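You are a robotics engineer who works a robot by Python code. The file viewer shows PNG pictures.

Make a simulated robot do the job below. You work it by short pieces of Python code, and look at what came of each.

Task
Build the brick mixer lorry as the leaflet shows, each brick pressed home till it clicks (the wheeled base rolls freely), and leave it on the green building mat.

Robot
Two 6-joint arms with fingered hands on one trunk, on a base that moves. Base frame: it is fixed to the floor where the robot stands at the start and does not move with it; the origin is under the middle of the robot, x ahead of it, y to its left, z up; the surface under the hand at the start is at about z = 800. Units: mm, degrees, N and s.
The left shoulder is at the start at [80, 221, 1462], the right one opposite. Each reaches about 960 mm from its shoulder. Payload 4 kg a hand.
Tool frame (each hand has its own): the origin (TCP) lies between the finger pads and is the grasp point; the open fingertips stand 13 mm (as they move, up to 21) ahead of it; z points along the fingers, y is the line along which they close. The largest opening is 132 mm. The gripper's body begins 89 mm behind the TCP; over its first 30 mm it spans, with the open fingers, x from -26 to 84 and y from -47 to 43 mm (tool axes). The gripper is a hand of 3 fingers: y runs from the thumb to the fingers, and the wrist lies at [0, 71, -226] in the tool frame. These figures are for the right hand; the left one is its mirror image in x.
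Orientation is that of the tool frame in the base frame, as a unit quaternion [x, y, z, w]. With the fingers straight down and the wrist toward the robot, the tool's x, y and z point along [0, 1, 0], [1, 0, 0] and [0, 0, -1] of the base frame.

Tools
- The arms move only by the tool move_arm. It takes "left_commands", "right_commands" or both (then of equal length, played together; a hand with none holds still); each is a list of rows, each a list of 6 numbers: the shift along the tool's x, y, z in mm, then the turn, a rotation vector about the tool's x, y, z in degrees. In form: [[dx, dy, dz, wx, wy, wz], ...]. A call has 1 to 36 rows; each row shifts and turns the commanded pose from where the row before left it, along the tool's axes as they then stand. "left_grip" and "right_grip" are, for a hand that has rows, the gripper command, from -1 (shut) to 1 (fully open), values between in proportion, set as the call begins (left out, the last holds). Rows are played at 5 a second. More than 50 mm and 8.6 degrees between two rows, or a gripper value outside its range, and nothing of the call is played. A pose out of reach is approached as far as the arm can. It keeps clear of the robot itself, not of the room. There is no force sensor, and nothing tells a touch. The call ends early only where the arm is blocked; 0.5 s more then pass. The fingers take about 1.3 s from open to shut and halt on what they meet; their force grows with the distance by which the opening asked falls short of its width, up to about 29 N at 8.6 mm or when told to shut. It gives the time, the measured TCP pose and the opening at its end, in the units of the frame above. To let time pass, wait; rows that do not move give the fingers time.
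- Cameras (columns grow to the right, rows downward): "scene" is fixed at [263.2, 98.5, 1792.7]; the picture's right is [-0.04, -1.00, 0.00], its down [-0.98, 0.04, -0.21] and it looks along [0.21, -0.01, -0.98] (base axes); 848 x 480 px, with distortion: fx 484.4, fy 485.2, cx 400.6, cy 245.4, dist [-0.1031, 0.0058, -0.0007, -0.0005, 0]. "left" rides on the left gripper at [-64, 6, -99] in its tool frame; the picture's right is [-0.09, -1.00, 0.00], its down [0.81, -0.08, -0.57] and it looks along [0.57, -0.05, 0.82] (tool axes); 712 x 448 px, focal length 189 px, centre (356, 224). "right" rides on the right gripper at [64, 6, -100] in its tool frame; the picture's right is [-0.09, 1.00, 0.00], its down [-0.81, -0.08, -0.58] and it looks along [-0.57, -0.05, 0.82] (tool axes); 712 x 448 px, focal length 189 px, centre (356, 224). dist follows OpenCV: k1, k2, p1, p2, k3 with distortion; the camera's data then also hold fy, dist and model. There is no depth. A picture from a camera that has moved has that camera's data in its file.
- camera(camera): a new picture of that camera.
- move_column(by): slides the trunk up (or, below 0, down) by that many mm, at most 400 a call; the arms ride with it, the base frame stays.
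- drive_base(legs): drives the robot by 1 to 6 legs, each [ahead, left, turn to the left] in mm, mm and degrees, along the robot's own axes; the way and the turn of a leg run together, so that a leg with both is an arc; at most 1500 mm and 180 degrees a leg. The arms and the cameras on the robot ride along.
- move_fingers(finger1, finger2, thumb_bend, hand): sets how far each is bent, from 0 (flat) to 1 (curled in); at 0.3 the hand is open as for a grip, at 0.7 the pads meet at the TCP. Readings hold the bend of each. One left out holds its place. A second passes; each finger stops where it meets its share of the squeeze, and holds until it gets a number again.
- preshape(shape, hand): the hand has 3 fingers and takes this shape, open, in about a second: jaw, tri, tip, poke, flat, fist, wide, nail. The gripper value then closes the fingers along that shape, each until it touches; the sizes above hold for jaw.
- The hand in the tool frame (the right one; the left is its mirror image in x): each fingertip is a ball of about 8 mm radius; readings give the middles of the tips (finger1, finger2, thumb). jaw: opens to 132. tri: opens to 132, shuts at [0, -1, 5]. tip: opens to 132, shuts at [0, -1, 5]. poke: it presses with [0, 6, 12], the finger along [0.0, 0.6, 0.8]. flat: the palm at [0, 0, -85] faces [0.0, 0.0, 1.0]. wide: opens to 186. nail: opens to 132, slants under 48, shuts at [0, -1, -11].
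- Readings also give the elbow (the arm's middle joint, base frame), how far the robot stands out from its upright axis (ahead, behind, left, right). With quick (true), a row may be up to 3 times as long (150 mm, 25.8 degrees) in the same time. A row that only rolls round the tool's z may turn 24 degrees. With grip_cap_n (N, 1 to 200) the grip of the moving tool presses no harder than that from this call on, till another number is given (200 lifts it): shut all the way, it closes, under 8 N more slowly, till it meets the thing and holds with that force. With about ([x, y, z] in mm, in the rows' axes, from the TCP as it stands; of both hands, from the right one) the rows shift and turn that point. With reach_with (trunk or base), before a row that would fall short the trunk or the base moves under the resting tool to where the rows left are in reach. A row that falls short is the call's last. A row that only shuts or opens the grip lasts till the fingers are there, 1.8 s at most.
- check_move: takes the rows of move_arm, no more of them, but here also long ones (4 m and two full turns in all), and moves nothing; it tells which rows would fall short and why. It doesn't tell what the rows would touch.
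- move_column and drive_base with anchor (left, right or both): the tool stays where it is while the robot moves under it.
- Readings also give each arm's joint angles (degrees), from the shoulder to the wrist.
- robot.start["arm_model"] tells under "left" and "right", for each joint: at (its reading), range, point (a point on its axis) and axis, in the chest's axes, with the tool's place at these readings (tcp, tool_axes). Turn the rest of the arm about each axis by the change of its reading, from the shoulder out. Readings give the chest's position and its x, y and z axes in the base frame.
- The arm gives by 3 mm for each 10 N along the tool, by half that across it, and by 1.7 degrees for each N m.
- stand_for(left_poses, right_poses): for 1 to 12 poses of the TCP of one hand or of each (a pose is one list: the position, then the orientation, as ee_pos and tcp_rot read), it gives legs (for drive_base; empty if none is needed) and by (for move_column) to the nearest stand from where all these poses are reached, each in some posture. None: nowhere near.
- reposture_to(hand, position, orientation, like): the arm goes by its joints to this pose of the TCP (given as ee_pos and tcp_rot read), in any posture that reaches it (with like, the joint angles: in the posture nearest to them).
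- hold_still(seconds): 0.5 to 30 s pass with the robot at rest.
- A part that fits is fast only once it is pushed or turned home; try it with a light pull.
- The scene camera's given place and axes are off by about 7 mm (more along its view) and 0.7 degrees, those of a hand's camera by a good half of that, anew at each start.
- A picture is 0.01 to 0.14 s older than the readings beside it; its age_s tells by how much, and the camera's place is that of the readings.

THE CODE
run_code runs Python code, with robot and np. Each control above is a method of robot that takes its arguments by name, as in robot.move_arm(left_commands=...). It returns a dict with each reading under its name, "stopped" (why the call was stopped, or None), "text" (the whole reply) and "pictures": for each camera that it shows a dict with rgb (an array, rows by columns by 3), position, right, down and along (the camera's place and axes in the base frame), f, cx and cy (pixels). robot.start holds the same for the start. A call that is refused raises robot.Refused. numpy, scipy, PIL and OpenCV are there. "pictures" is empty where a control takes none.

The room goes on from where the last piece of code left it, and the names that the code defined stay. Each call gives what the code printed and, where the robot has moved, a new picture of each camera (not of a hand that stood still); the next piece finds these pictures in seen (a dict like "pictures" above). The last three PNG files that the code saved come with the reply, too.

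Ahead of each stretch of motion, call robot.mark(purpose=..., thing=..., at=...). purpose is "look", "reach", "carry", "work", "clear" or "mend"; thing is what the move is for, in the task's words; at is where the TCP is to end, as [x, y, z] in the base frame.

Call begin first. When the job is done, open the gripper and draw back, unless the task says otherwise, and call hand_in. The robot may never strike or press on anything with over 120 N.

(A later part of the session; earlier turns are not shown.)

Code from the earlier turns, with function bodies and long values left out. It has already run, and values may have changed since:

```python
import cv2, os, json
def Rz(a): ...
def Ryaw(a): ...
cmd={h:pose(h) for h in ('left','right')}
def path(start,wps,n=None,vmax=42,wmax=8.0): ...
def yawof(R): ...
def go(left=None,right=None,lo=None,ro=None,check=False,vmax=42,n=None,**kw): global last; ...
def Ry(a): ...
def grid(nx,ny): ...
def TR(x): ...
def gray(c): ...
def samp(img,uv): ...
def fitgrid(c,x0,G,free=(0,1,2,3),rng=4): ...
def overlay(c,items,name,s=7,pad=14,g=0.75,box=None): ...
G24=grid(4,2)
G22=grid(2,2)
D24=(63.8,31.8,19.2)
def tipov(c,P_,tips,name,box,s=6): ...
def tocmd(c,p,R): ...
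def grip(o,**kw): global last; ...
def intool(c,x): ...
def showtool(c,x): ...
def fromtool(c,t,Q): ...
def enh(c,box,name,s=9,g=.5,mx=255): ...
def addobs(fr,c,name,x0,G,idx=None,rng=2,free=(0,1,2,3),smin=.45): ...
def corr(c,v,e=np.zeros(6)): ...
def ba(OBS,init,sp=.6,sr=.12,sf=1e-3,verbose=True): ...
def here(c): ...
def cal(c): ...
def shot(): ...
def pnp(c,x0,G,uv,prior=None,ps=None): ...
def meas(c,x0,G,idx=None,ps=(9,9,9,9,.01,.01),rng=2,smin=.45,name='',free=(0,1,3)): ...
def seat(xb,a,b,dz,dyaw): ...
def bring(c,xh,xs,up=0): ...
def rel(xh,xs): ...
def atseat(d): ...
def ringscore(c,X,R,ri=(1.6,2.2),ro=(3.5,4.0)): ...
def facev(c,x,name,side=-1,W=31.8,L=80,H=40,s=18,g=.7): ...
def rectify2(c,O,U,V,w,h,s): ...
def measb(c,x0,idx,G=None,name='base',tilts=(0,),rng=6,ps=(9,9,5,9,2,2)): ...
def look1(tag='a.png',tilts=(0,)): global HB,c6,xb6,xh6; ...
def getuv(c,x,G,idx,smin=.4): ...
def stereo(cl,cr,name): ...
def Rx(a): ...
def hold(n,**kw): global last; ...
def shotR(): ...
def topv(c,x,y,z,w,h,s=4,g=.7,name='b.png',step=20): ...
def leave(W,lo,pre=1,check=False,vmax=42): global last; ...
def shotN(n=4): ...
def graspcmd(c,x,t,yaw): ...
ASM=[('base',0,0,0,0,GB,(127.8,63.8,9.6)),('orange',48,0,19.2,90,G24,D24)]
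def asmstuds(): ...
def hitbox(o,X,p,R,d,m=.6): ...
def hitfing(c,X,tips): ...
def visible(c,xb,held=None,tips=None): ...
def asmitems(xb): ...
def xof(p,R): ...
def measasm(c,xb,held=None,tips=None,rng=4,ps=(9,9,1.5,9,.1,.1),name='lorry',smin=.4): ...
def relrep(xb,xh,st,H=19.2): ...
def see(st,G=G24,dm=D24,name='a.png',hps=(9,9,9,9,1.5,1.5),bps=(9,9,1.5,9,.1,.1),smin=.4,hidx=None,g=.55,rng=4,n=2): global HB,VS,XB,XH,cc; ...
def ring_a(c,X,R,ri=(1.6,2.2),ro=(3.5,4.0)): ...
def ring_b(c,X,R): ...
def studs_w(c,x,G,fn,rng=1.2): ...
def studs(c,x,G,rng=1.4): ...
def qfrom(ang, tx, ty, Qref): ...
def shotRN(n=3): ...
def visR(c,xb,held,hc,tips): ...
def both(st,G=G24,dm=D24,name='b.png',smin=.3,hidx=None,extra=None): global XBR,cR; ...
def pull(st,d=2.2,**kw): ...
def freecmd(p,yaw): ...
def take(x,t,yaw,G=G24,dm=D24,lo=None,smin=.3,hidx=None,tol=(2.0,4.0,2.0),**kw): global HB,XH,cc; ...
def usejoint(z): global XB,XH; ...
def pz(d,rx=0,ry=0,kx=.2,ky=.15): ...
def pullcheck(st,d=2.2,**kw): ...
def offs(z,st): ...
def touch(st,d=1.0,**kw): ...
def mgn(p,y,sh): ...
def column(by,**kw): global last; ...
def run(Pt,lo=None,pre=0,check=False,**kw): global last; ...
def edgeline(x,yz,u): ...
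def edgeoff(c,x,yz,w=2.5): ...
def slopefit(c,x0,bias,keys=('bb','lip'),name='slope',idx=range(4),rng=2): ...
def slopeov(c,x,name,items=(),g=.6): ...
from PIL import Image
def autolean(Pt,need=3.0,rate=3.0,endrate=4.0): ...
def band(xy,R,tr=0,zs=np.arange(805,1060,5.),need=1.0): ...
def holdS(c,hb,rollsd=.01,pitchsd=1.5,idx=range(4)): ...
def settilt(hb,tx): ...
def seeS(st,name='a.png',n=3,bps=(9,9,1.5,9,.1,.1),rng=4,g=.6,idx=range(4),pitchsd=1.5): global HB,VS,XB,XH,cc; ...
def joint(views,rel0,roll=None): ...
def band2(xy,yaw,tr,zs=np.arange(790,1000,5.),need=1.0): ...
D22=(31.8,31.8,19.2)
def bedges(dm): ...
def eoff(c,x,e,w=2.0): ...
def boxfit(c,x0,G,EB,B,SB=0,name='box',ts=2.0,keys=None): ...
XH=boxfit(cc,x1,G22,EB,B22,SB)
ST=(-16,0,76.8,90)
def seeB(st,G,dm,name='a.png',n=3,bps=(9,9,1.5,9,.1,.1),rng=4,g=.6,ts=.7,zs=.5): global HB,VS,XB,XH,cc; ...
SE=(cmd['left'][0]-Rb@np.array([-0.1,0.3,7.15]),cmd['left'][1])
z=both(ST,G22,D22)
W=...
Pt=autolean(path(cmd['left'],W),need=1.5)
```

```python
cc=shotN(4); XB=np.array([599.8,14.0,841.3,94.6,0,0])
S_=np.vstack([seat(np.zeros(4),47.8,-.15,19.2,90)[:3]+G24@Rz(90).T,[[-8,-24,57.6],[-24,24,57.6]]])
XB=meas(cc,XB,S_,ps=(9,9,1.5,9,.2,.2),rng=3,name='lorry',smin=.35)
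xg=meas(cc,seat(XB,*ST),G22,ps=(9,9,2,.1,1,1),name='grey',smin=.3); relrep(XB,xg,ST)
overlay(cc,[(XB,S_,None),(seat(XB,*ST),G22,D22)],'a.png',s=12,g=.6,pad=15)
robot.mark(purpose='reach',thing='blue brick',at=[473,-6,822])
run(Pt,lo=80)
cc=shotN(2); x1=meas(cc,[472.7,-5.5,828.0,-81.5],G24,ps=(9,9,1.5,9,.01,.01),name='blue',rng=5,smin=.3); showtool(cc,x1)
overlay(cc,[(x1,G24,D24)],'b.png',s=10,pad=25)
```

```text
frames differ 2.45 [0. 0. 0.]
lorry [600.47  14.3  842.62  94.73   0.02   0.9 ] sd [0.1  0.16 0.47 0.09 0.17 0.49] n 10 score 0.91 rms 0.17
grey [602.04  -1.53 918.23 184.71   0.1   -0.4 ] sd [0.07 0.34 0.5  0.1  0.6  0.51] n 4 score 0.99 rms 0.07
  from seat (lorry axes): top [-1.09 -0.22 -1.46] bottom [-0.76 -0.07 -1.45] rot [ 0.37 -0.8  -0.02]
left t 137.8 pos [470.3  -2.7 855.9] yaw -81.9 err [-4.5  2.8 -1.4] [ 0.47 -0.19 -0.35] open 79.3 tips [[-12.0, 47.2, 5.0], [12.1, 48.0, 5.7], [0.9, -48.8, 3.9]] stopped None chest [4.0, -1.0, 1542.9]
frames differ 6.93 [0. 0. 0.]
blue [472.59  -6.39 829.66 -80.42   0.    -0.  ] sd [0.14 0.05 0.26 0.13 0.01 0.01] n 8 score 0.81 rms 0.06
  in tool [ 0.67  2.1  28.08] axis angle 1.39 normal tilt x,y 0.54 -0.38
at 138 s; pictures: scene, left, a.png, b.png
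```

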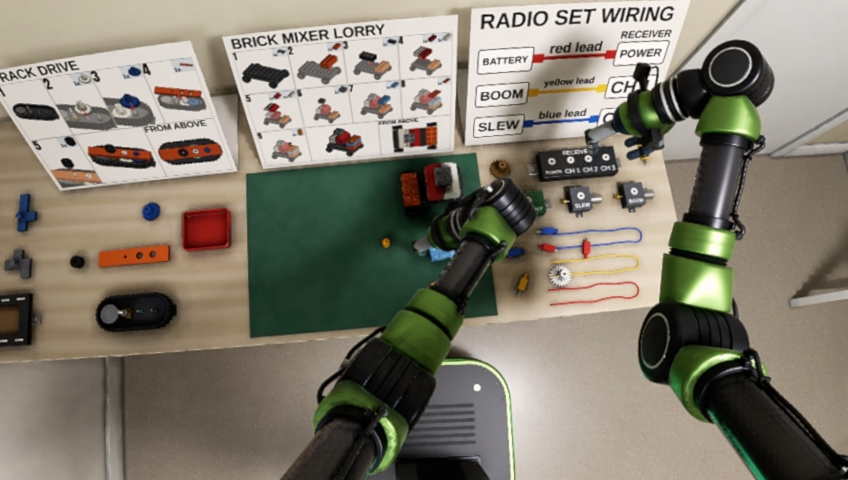

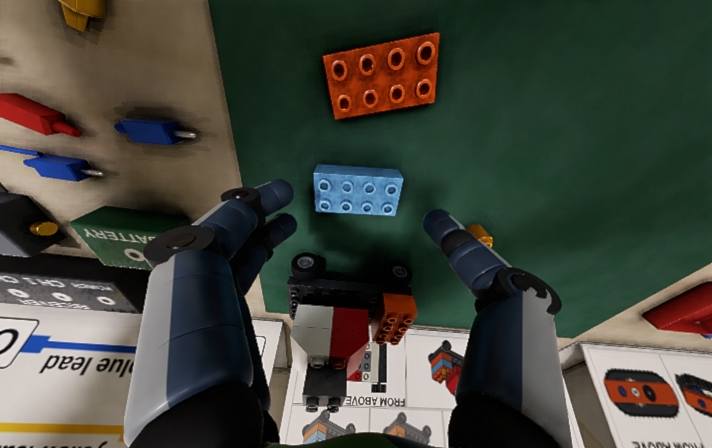

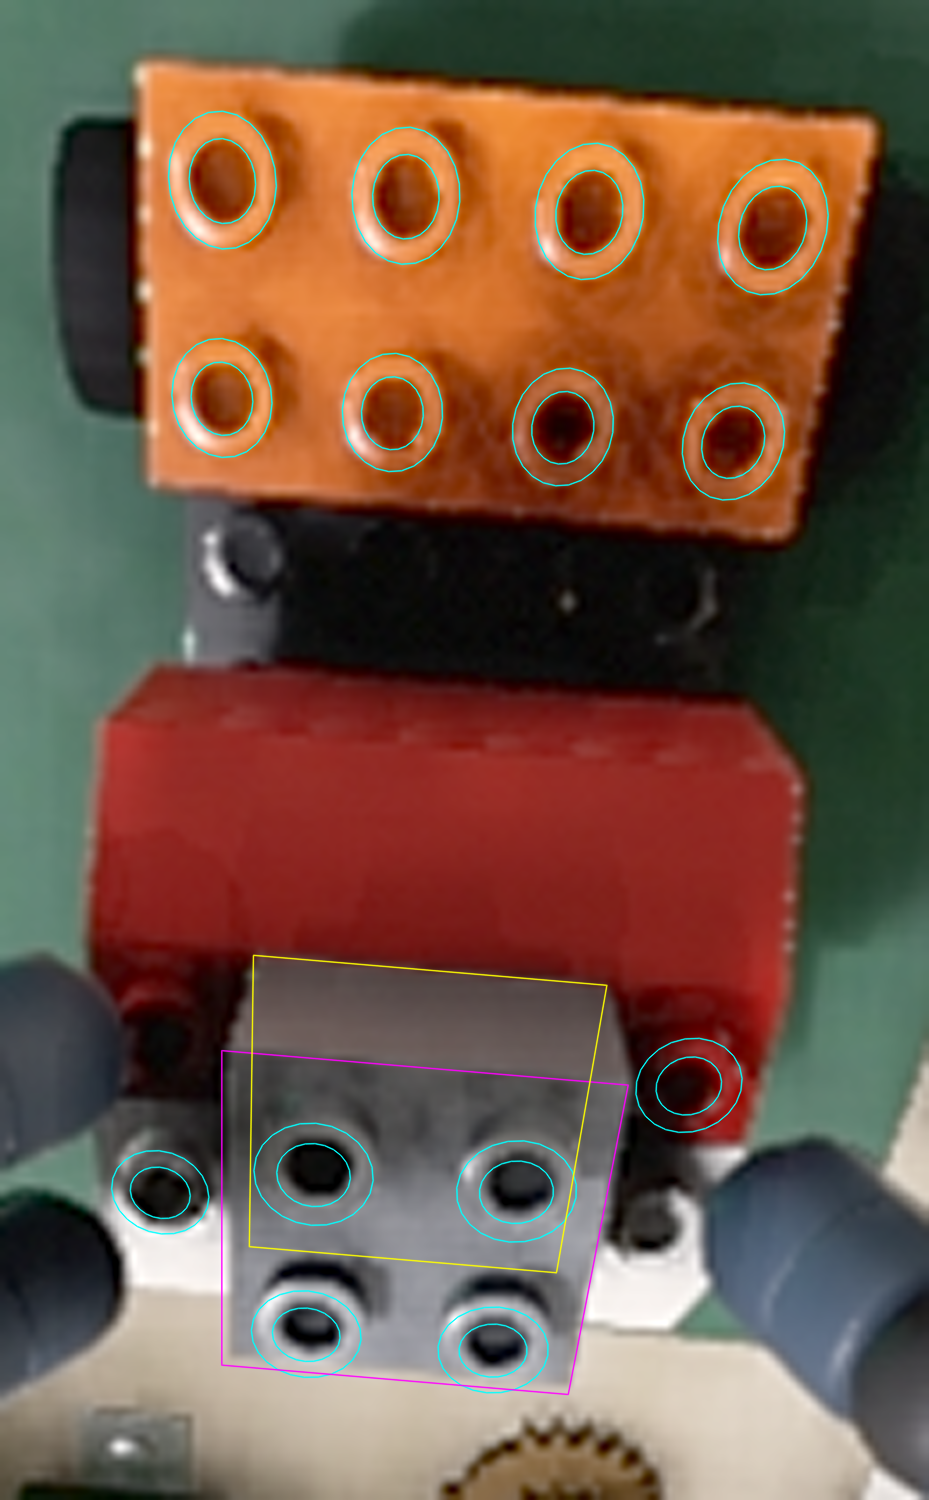

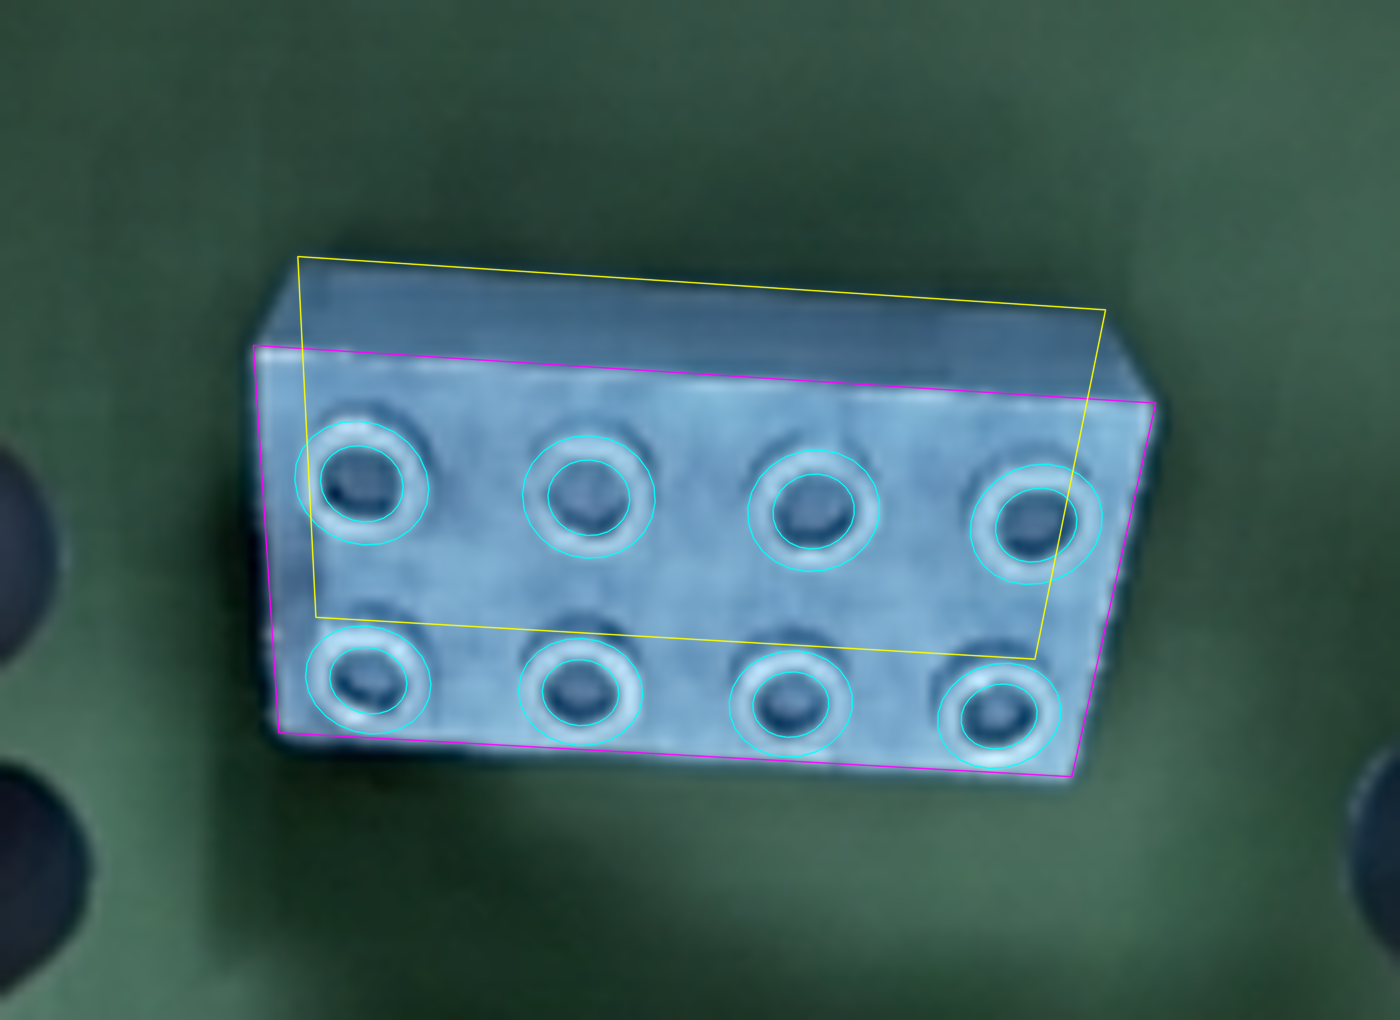

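```python
chov=cc
ok=take(x1,(-1.8,1.2,-6.0),-80.5)
XB=np.array([600.0,14.0,841.3,94.6,0,0])
def sideview(c,xb,name,b=31.9,s=9,g=.5,L=150,z0=-40,z1=90):
    p,R=TR(xb); sg=np.sign(b); O_=p+R@np.array([-sg*L/2*-1,b,z1]); im=rectify2(c,O_,-sg*R[:,0],-R[:,2],L,z1-z0,s); im=np.ascontiguousarray((255*(np.clip(im,0,255)/255.)**g).astype(np.uint8))
    for zz in (-4.5,14.7,33.9,53.1,72.3):
        y=int((z1-zz)*s); cv2.line(im,(0,y),(60,y),(255,255,0),1); cv2.line(im,(im.shape[1]-60,y),(im.shape[1],y),(255,255,0),1)
    Image.fromarray(im).save(name)
sideview(chov,XB,'b.png')
```

```text
left t 138.7 pos [474.8  -4.3 823.1] yaw -80.8 err [-2.78  1.48 -0.11] [ 0.32 -0.14 -0.64] open 79.3 tips [[-12.0, 47.2, 5.0], [12.1, 48.0, 5.7], [0.9, -48.8, 3.9]] stopped None chest [4.4, -1.3, 1542.9]
frames differ 0.0 [0. 0. 0.]
before [472.2   -4.67 829.06 -80.51   0.     0.  ] sd [0.11 0.04 0.16 0.11 0.01 0.01] n 8 score 0.87 rms 0.08
  in tool [-2.43  0.28 -5.91] axis angle 0.28 normal tilt x,y -0.14 -0.01
left t 140.2 pos [474.8  -4.  823. ] yaw -80.8 err [-2.78  1.78 -0.21] [ 0.32 -0.14 -0.64] open 57.8 tips [[-12.5, 36.3, 5.4], [12.6, 37.2, 4.8], [-0.3, -37.5, 3.3]] stopped None chest [4.2, -1.0, 1542.9]
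frames differ 0.94 [0. 0. 0.]
gripped [472.38  -5.06 830.04 -80.8    0.56   0.59] sd [0.11 0.04 0.17 0.2  0.41 0.34] n 8 score 0.86 rms 0.07
  in tool [-2.41  0.93 -6.96] axis angle 0.02 normal tilt x,y -0.67 0.60
at 140 s; pictures: scene, left, c.png, b.png
```

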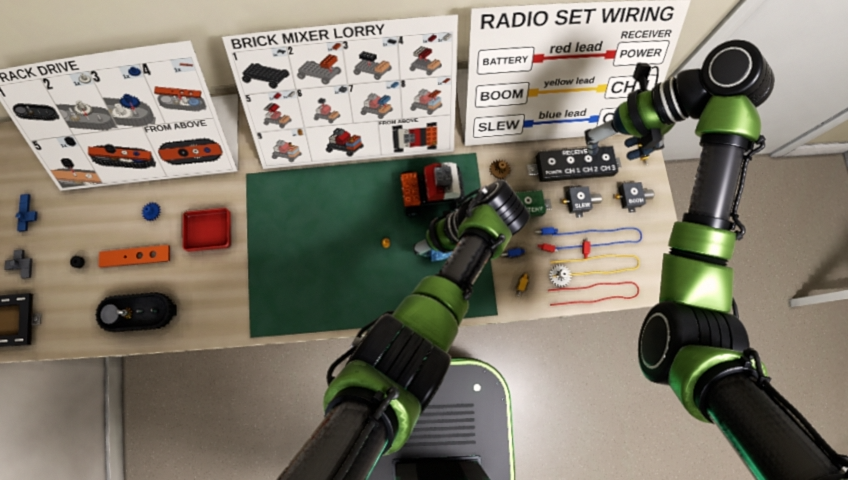

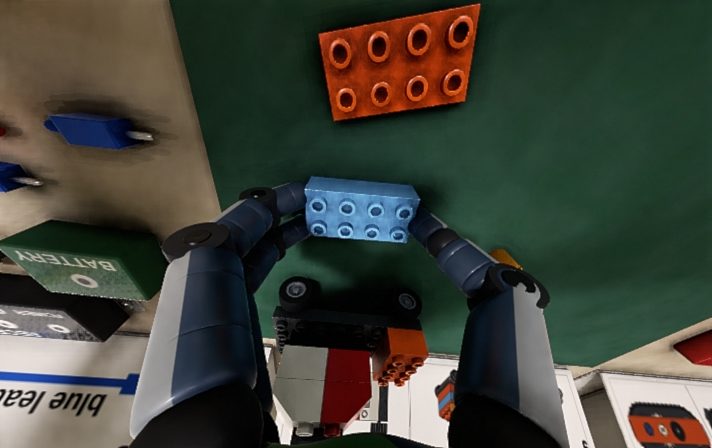

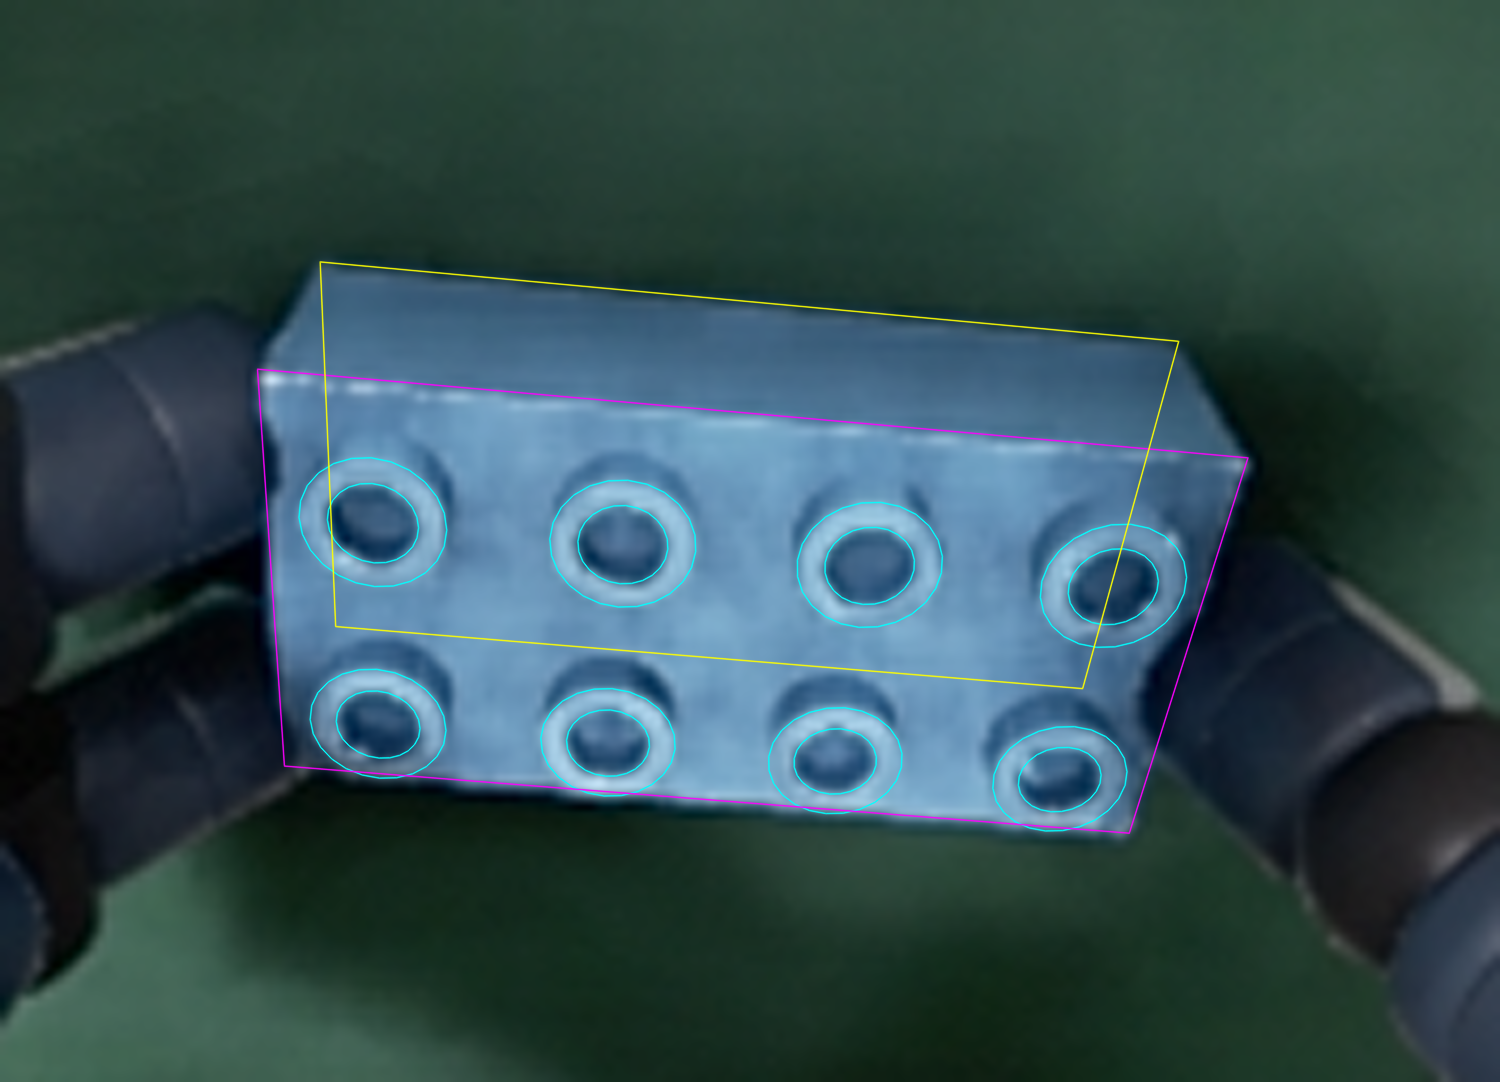

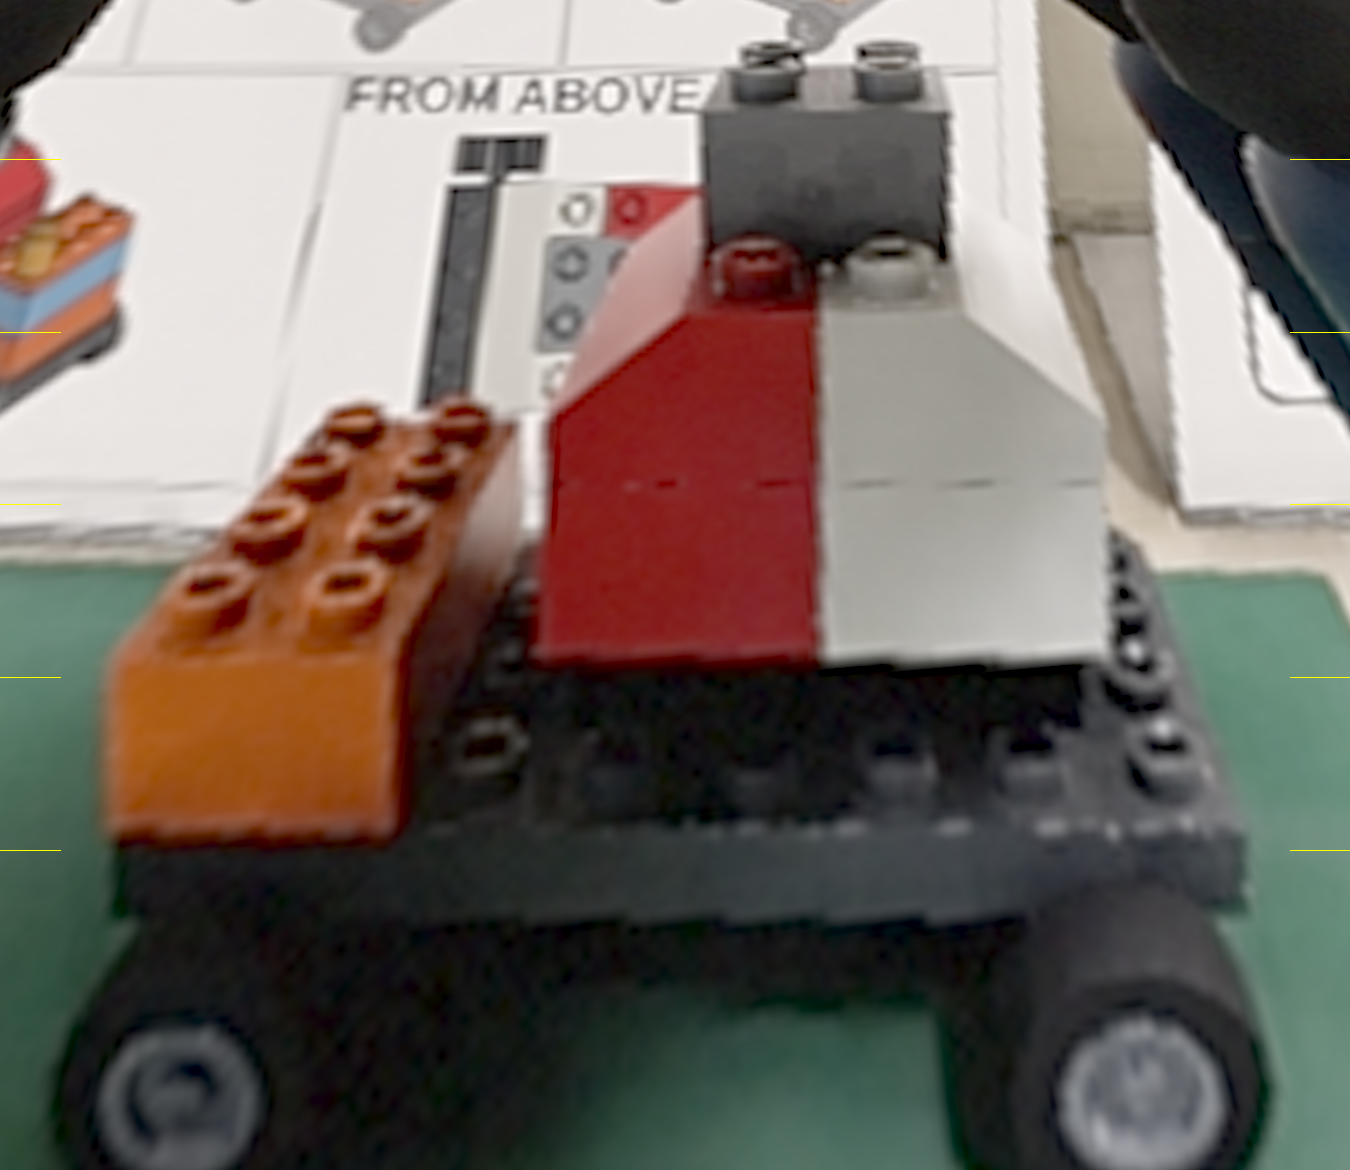

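```python
ST=(48,0,38.4,90)
xh=XH.copy(); xh[4]=0.3
xs=seat(XB,*ST); SE=bring(cc,xh,xs); print(SE[0],yawof(SE[1]))
p0,R0=cmd['left']
W=[(p0+[2,2,24],Rz(-6)@R0),(np.array([520,42,898.]),Ryaw(-125)),(SE[0]+[0,0,39],SE[1])]
Pt=autolean(path(cmd['left'],W),need=1.5)
for p,R in Pt: print(p.round(0),round(yawof(R)))
robot.mark(purpose='carry',thing='blue brick',at=[596,60,873])
if run(Pt): see(ST,n=3,rng=5)
```

```text
[600.17  57.54 872.85] -174.7790662988519
need [0. 0. 0. 0. 0. 0. 0. 0. 0. 0. 0. 0. 0.] lean [0. 0. 0. 0. 0. 0. 0. 0. 0. 0. 0. 0. 0.]
[479.  -5. 841.] -84
[483.   1. 860.] -92
[490.  11. 874.] -100
[499.  23. 885.] -108
[509.  35. 893.] -117
[520.  42. 898.] -125
[530.  46. 902.] -133
[542.  49. 905.] -141
[554.  53. 908.] -149
[568.  55. 910.] -157
[582.  57. 911.] -165
[594.  57. 912.] -172
[600.  58. 912.] -175
left t 143.4 pos [597.3  57.2 912.1] yaw -175.1 err [-2.87 -0.34  0.25] [ 0.27 -0.42 -0.28] open 57.6 tips [[-12.5, 36.3, 5.4], [12.6, 37.2, 4.8], [-0.3, -37.5, 3.3]] stopped None chest [4.1, -0.6, 1542.9]
frames differ 4.73 [0. 0. 0.]
held [ 597.02   59.34  918.23 -175.53   -0.55   -0.57] sd [0.04 0.11 0.16 0.19 0.41 0.33] n 8 score 0.97 rms 0.06
  in tool [-2.21  1.23 -6.86] axis angle -0.42 normal tilt x,y -0.36 0.11
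lorry [600.62  15.   840.67  94.76   0.02   0.03] sd [0.1  0.11 0.11 0.09 0.09 0.1 ] n 11 score 0.92 rms 0.13
  from seat (lorry axes): top [-3.55 -0.07 39.18] bottom [-3.31  0.15 39.18] rot [ 0.55 -0.58 -0.29]
at 143 s; pictures: scene, left, a.png
```

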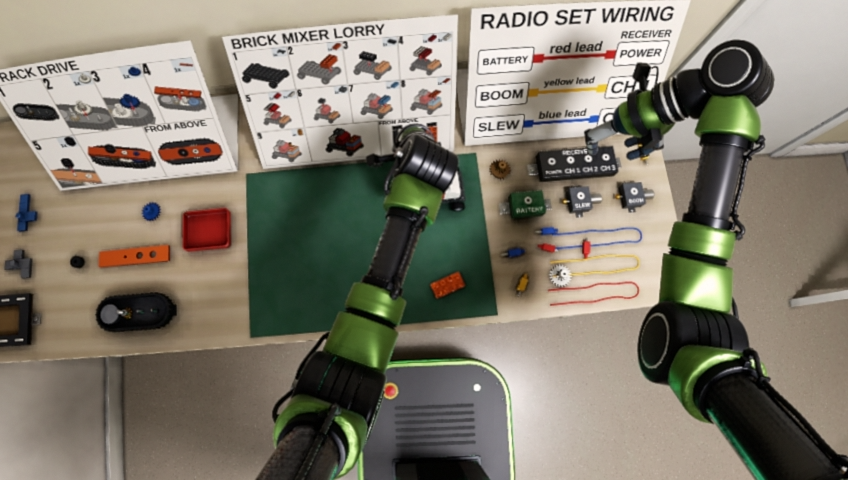

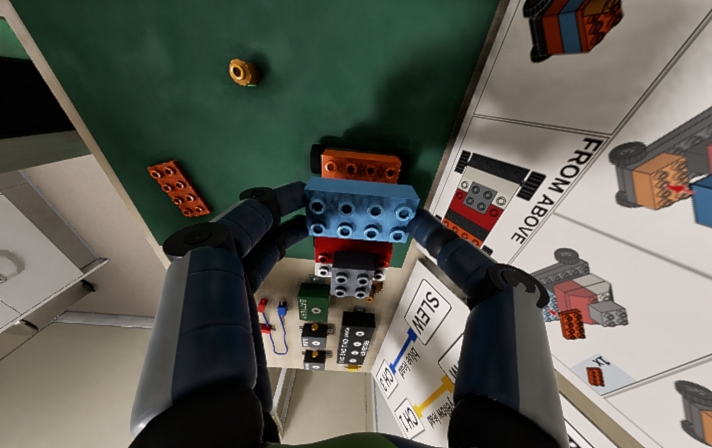

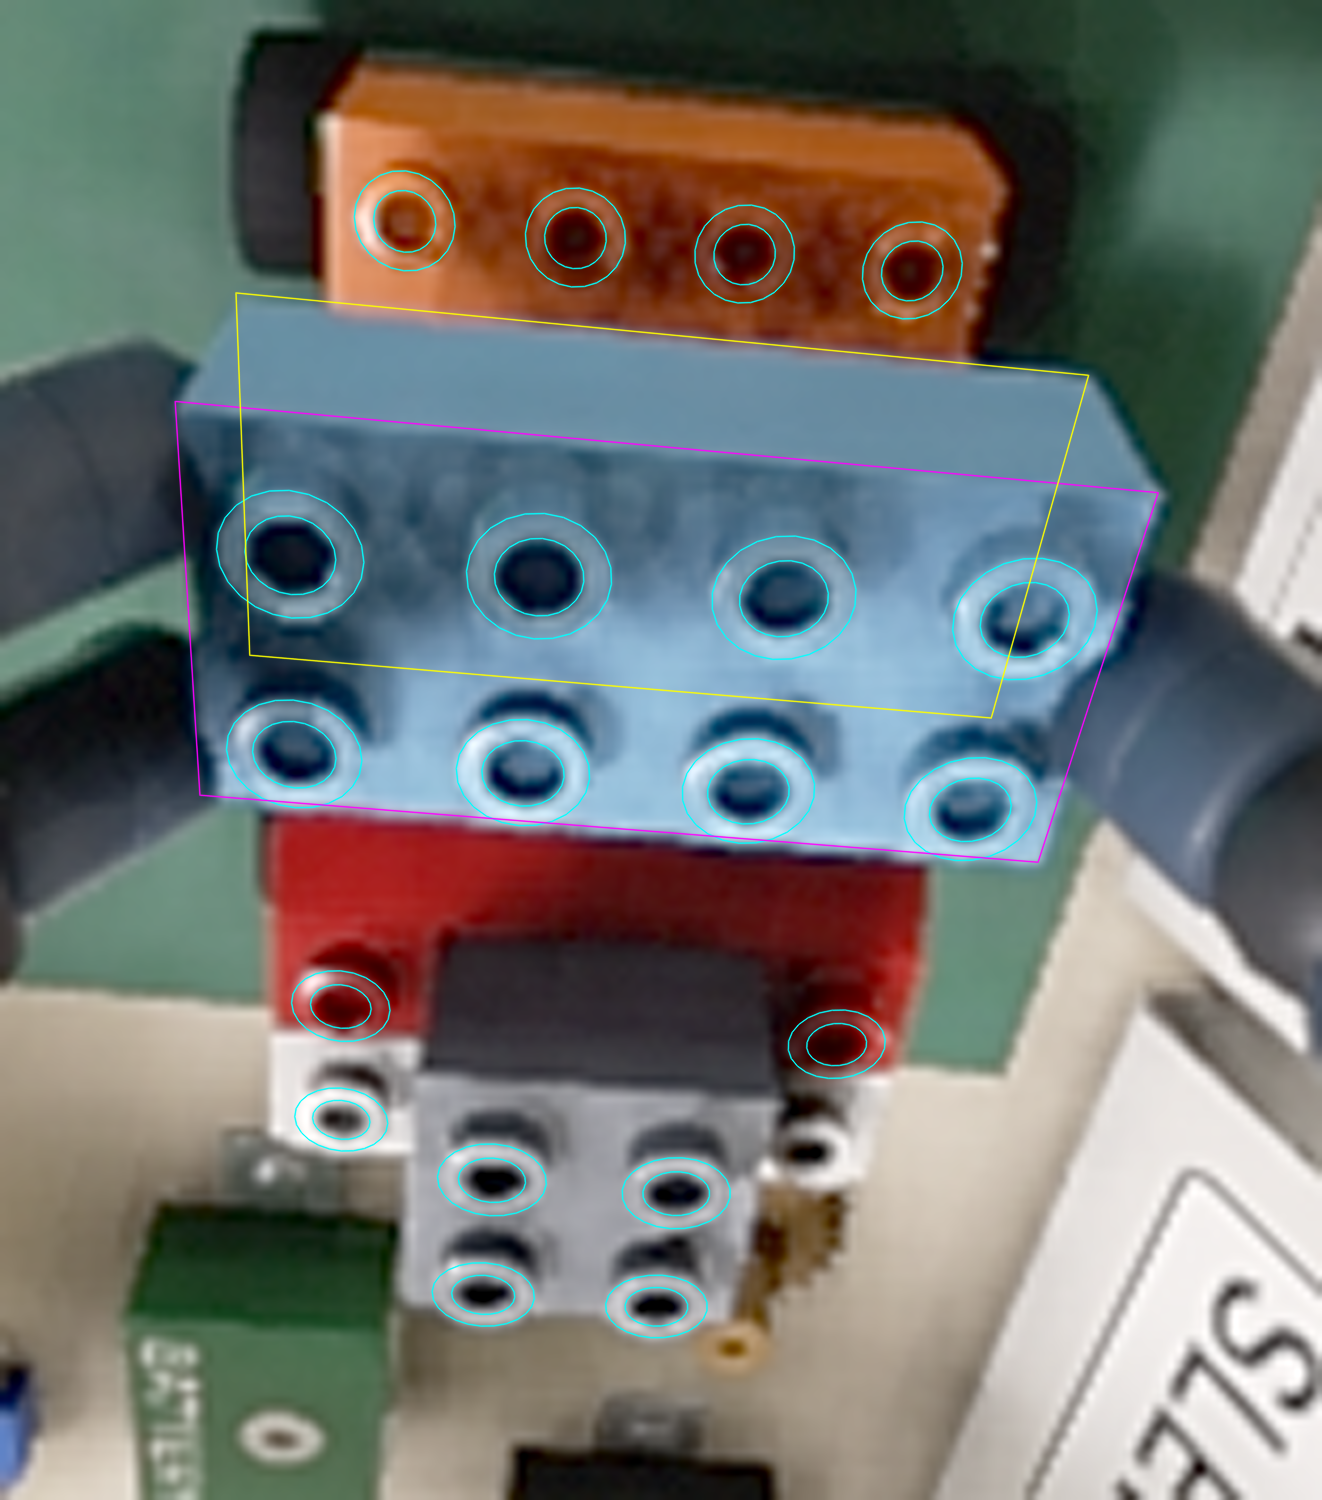

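```python
ST=(47.9,-0.1,38.4,90)
def cabedges(ztop,zbot,a0=47.8,b0=-.15):
    f=a0+15.9
    return {'ft':((f,-22+b0,ztop),(f,22+b0,ztop)),'fb':((f,-22+b0,zbot),(f,22+b0,zbot)),'vL':((f,31.9+b0,ztop-2),(f,31.9+b0,zbot+2)),'vR':((f,-31.9+b0,ztop-2),(f,-31.9+b0,zbot+2))}
EO=cabedges(14.7,-4.5); BO={k:eoff(cc,XB,e)[2] for k,e in EO.items()}; print(BO)
xh=XH.copy(); xh[4]=-0.45; xh[5]=-0.35
xs=seat(XB,*ST); SE=bring(cc,xh,xs)
go([(SE[0]+[0,0,22],SE[1]),(SE[0]+[0,0,6.8],SE[1])],vmax=10)
see(ST,n=4)
print({k:round(eoff(cc,XB,e)[2],2) for k,e in EO.items()})
```

```text
{'ft': np.float64(0.7704162363891867), 'fb': np.float64(0.29746761407372024), 'vL': np.float64(0.25761581100421427), 'vR': np.float64(-0.2870792039550578)}
left t 144.9 pos [597.1  62.1 879.1] yaw -175.1 err [-2.85  1.2  -0.42] [ 0.11  0.18 -0.64] open 57.6 tips [[-12.5, 36.3, 5.4], [12.6, 37.2, 4.8], [-0.3, -37.5, 3.3]] stopped None chest [4.2, -0.5, 1542.9]
frames differ 9.88 [0. 0. 0.]
held [ 596.08   63.27  887.29 -175.57   -0.     -0.58] sd [0.04 0.11 0.16 0.2  0.4  0.33] n 8 score 0.97 rms 0.05
  in tool [-2.21  1.26 -6.84] axis angle -0.38 normal tilt x,y -0.45 0.21
lorry [600.82  14.96 842.    94.82   0.04   0.  ] sd [0.13 0.32 0.16 0.23 0.09 0.09] n 7 score 0.95 rms 0.11
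  from seat (lorry axes): top [0.64 0.8  6.89] bottom [0.64 1.02 6.89] rot [ 0.54 -0.01 -0.39]
{'ft': np.float64(0.78), 'fb': np.float64(0.24), 'vL': np.float64(0.22), 'vR': np.float64(-0.1)}
at 145 s; pictures: scene, left, a.png
```

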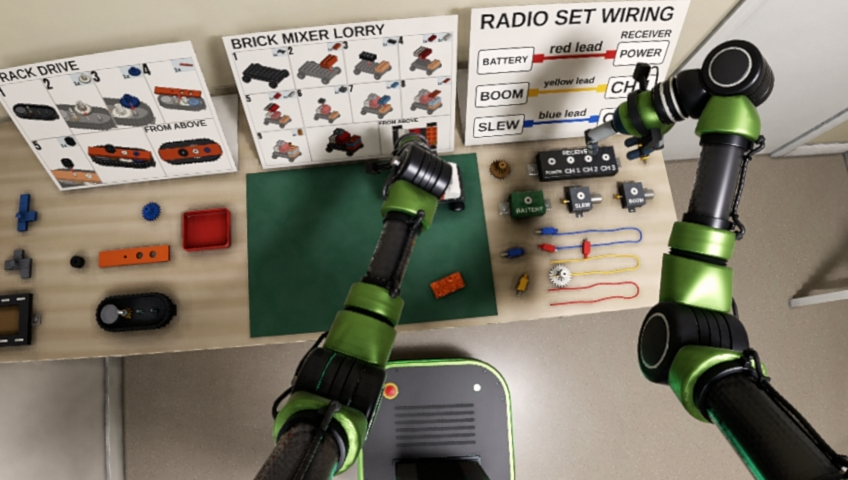

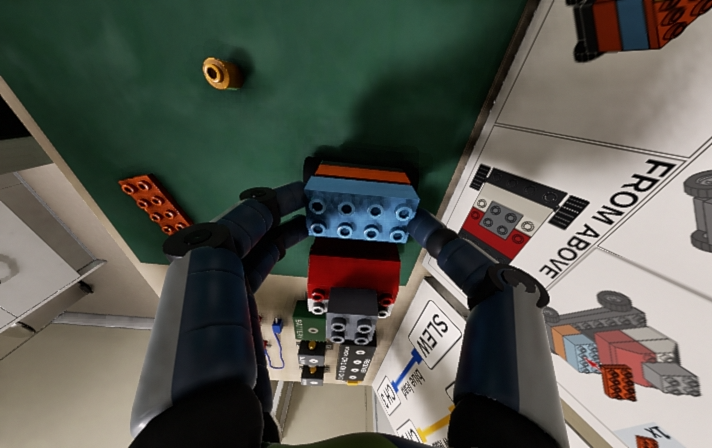

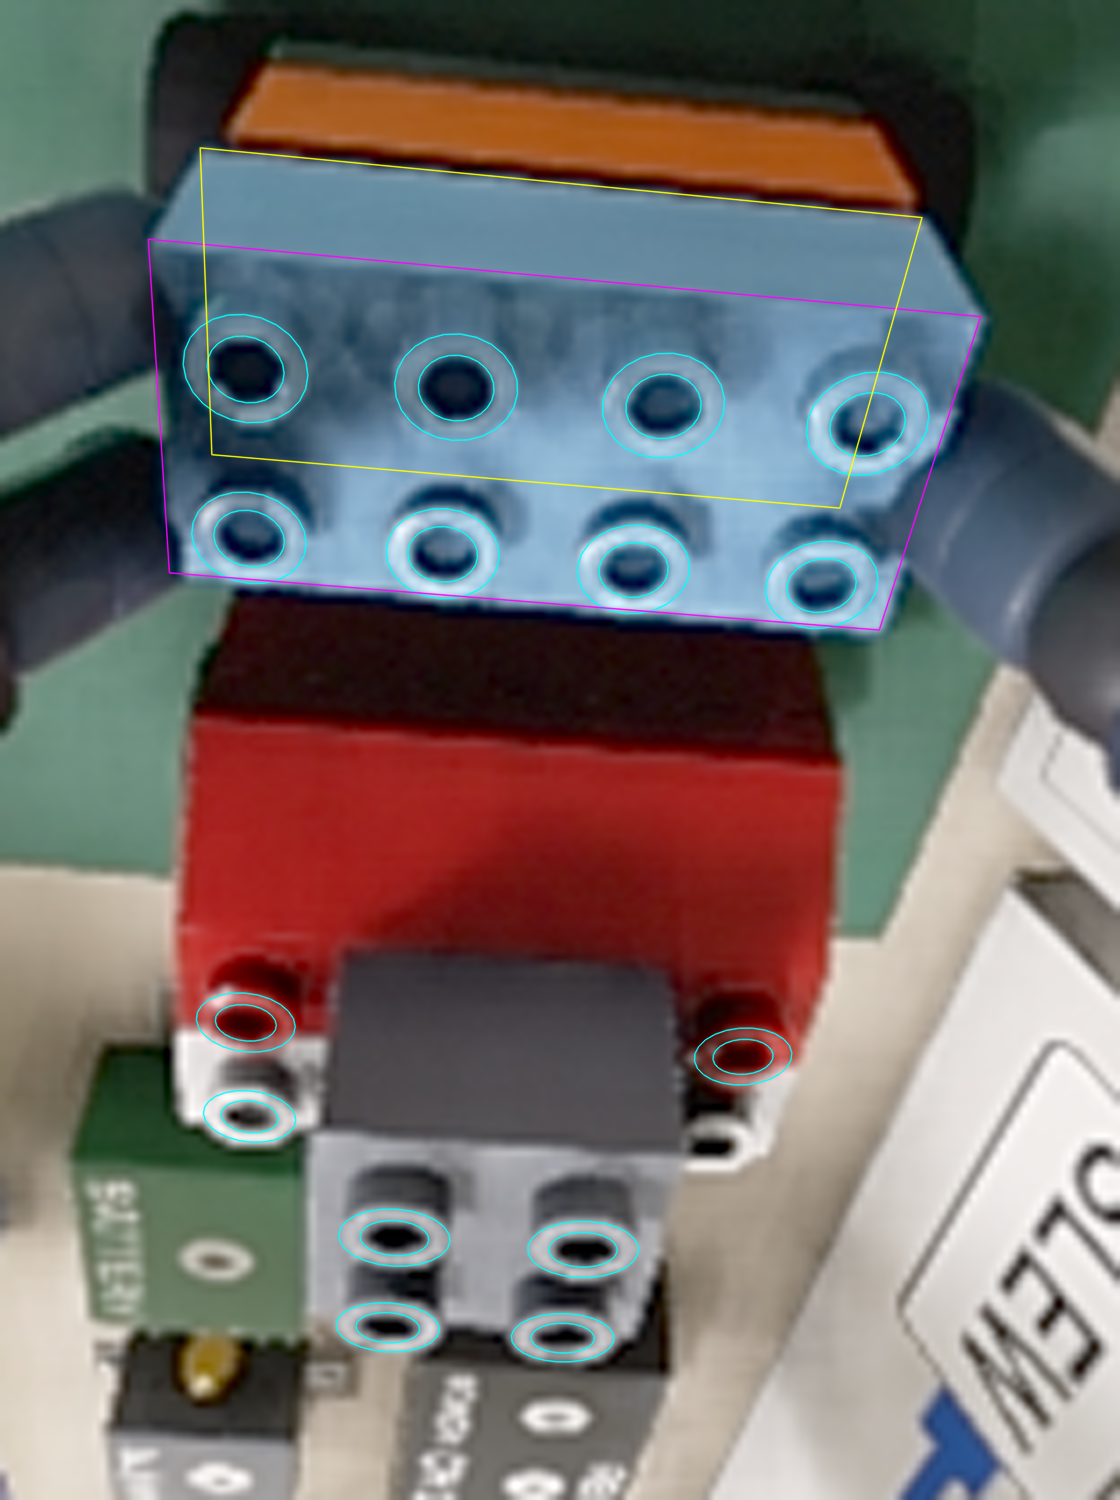

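```python
EH={'bb':((-22,-15.9,-23.7),(22,-15.9,-23.7)),'bbL':((10,-15.9,-23.7),(29,-15.9,-23.7)),'bbR':((-10,-15.9,-23.7),(-29,-15.9,-23.7)),'btL':((10,-15.9,-4.5),(29,-15.9,-4.5)),'btR':((-10,-15.9,-4.5),(-29,-15.9,-4.5)),'vL':((31.9,-15.9,-9),(31.9,-15.9,-22)),'vR':((-31.9,-15.9,-7),(-31.9,-15.9,-22))}
print({k:round(eoff(cc,XH,e)[2],2) for k,e in EH.items()})
print({k:round(eoff(cc,XB,e)[2],2) for k,e in {'L':((63.7,10,14.7),(63.7,29,14.7)),'R':((63.7,-10,14.7),(63.7,-29,14.7))}.items()})
z=both(ST); print(offs(z,ST))
```

```text
{'bb': np.float64(-0.11), 'bbL': np.float64(-0.02), 'bbR': np.float64(-0.21), 'btL': np.float64(1.05), 'btR': np.float64(1.06), 'vL': np.float64(0.46), 'vR': np.float64(0.15)}
{'L': np.float64(0.7), 'R': np.float64(0.83)}
R lorry [601.21   6.79 840.67  94.94   0.81  -0.94] sd [0.32 0.44 0.7  0.29 0.2  0.32] n 12 score 0.76 rms 0.10
rel [48.25  0.69 44.93 89.71  0.11 -0.27] sd [0.24 0.22 0.28 0.2  0.42 0.21] rms 0.13237481237971185
[0.35 0.79 6.53]
at 145 s; pictures: b.png
```

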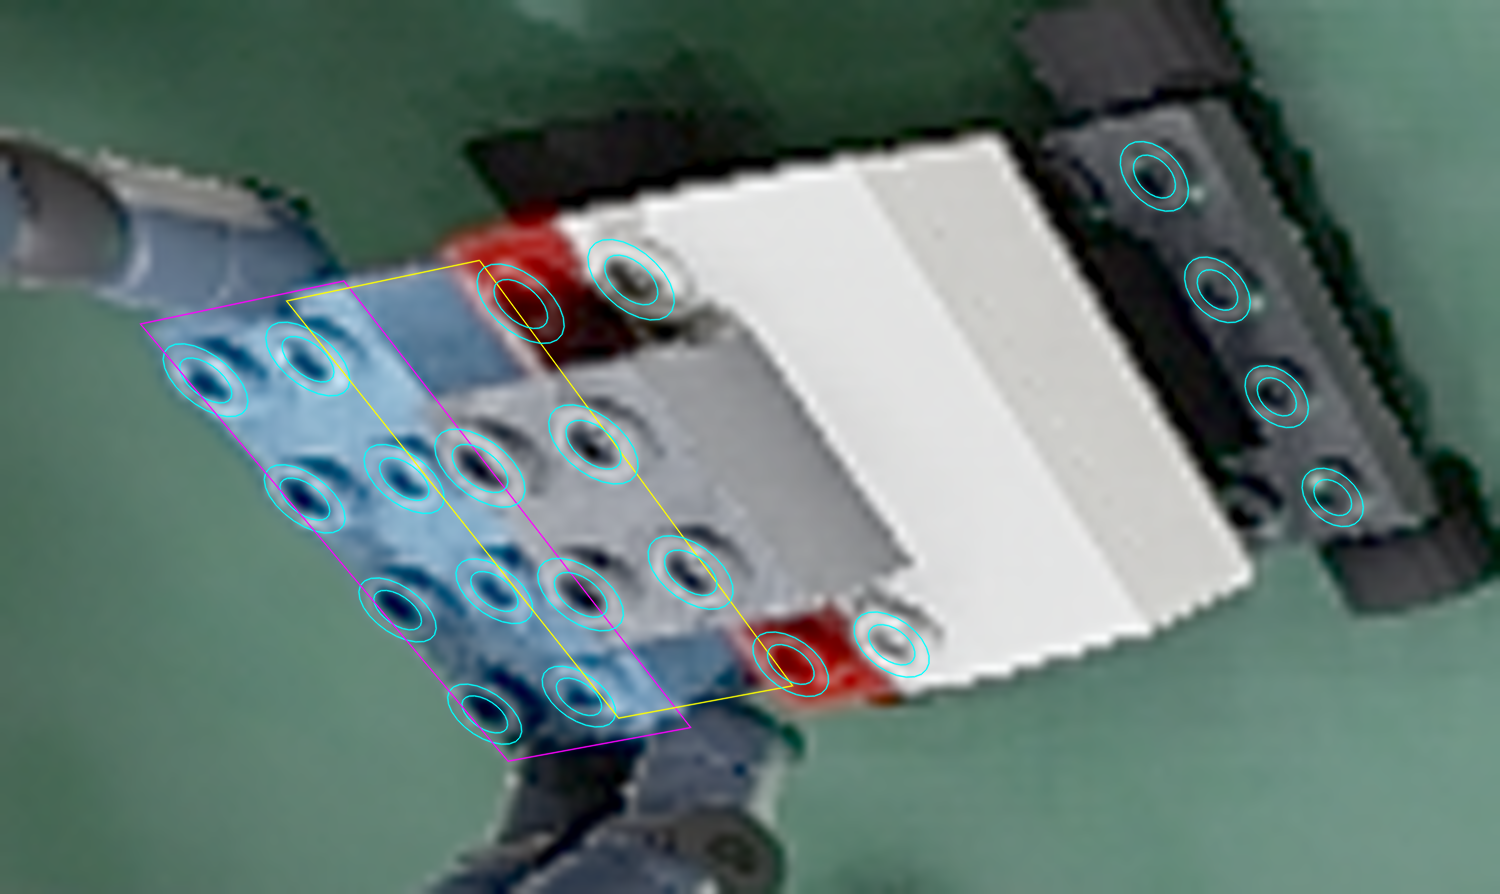

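```python
pb,Rb=TR(XB[:4])
SE=(cmd['left'][0]-Rb@np.array([0.55,0.8,6.7]),Rz(0.22)@cmd['left'][1])
go([(SE[0]+[0,0,5.4],SE[1])],n=2)
see(ST,n=4)
print({k:round(eoff(cc,XB,e)[2]-BO[k],2) for k,e in EO.items()})
```

```text
left t 145.7 pos [597.   61.2 879. ] yaw -174.5 err [-3.79  0.78  0.78] [ 0.27  0.35 -0.21] open 57.6 tips [[-12.5, 36.3, 5.4], [12.6, 37.2, 4.8], [-0.3, -37.5, 3.3]] stopped None chest [4.2, -0.5, 1542.9]
frames differ 3.16 [0. 0. 0.]
held [ 596.69   61.82  884.9  -175.04   -0.05   -0.71] sd [0.04 0.11 0.16 0.2  0.4  0.33] n 8 score 0.97 rms 0.06
  in tool [-2.26  1.24 -6.92] axis angle -0.48 normal tilt x,y -0.46 0.06
lorry [600.47  14.41 840.74  94.72   0.07  -0.  ] sd [0.14 0.36 0.18 0.25 0.1  0.09] n 7 score 0.91 rms 0.18
  from seat (lorry axes): top [-0.33  0.01  5.76] bottom [-0.31  0.28  5.76] rot [ 0.64 -0.05  0.23]
{'ft': np.float64(0.28), 'fb': np.float64(0.3), 'vL': np.float64(-0.09), 'vR': np.float64(-0.17)}
at 146 s; pictures: scene, a.png
```

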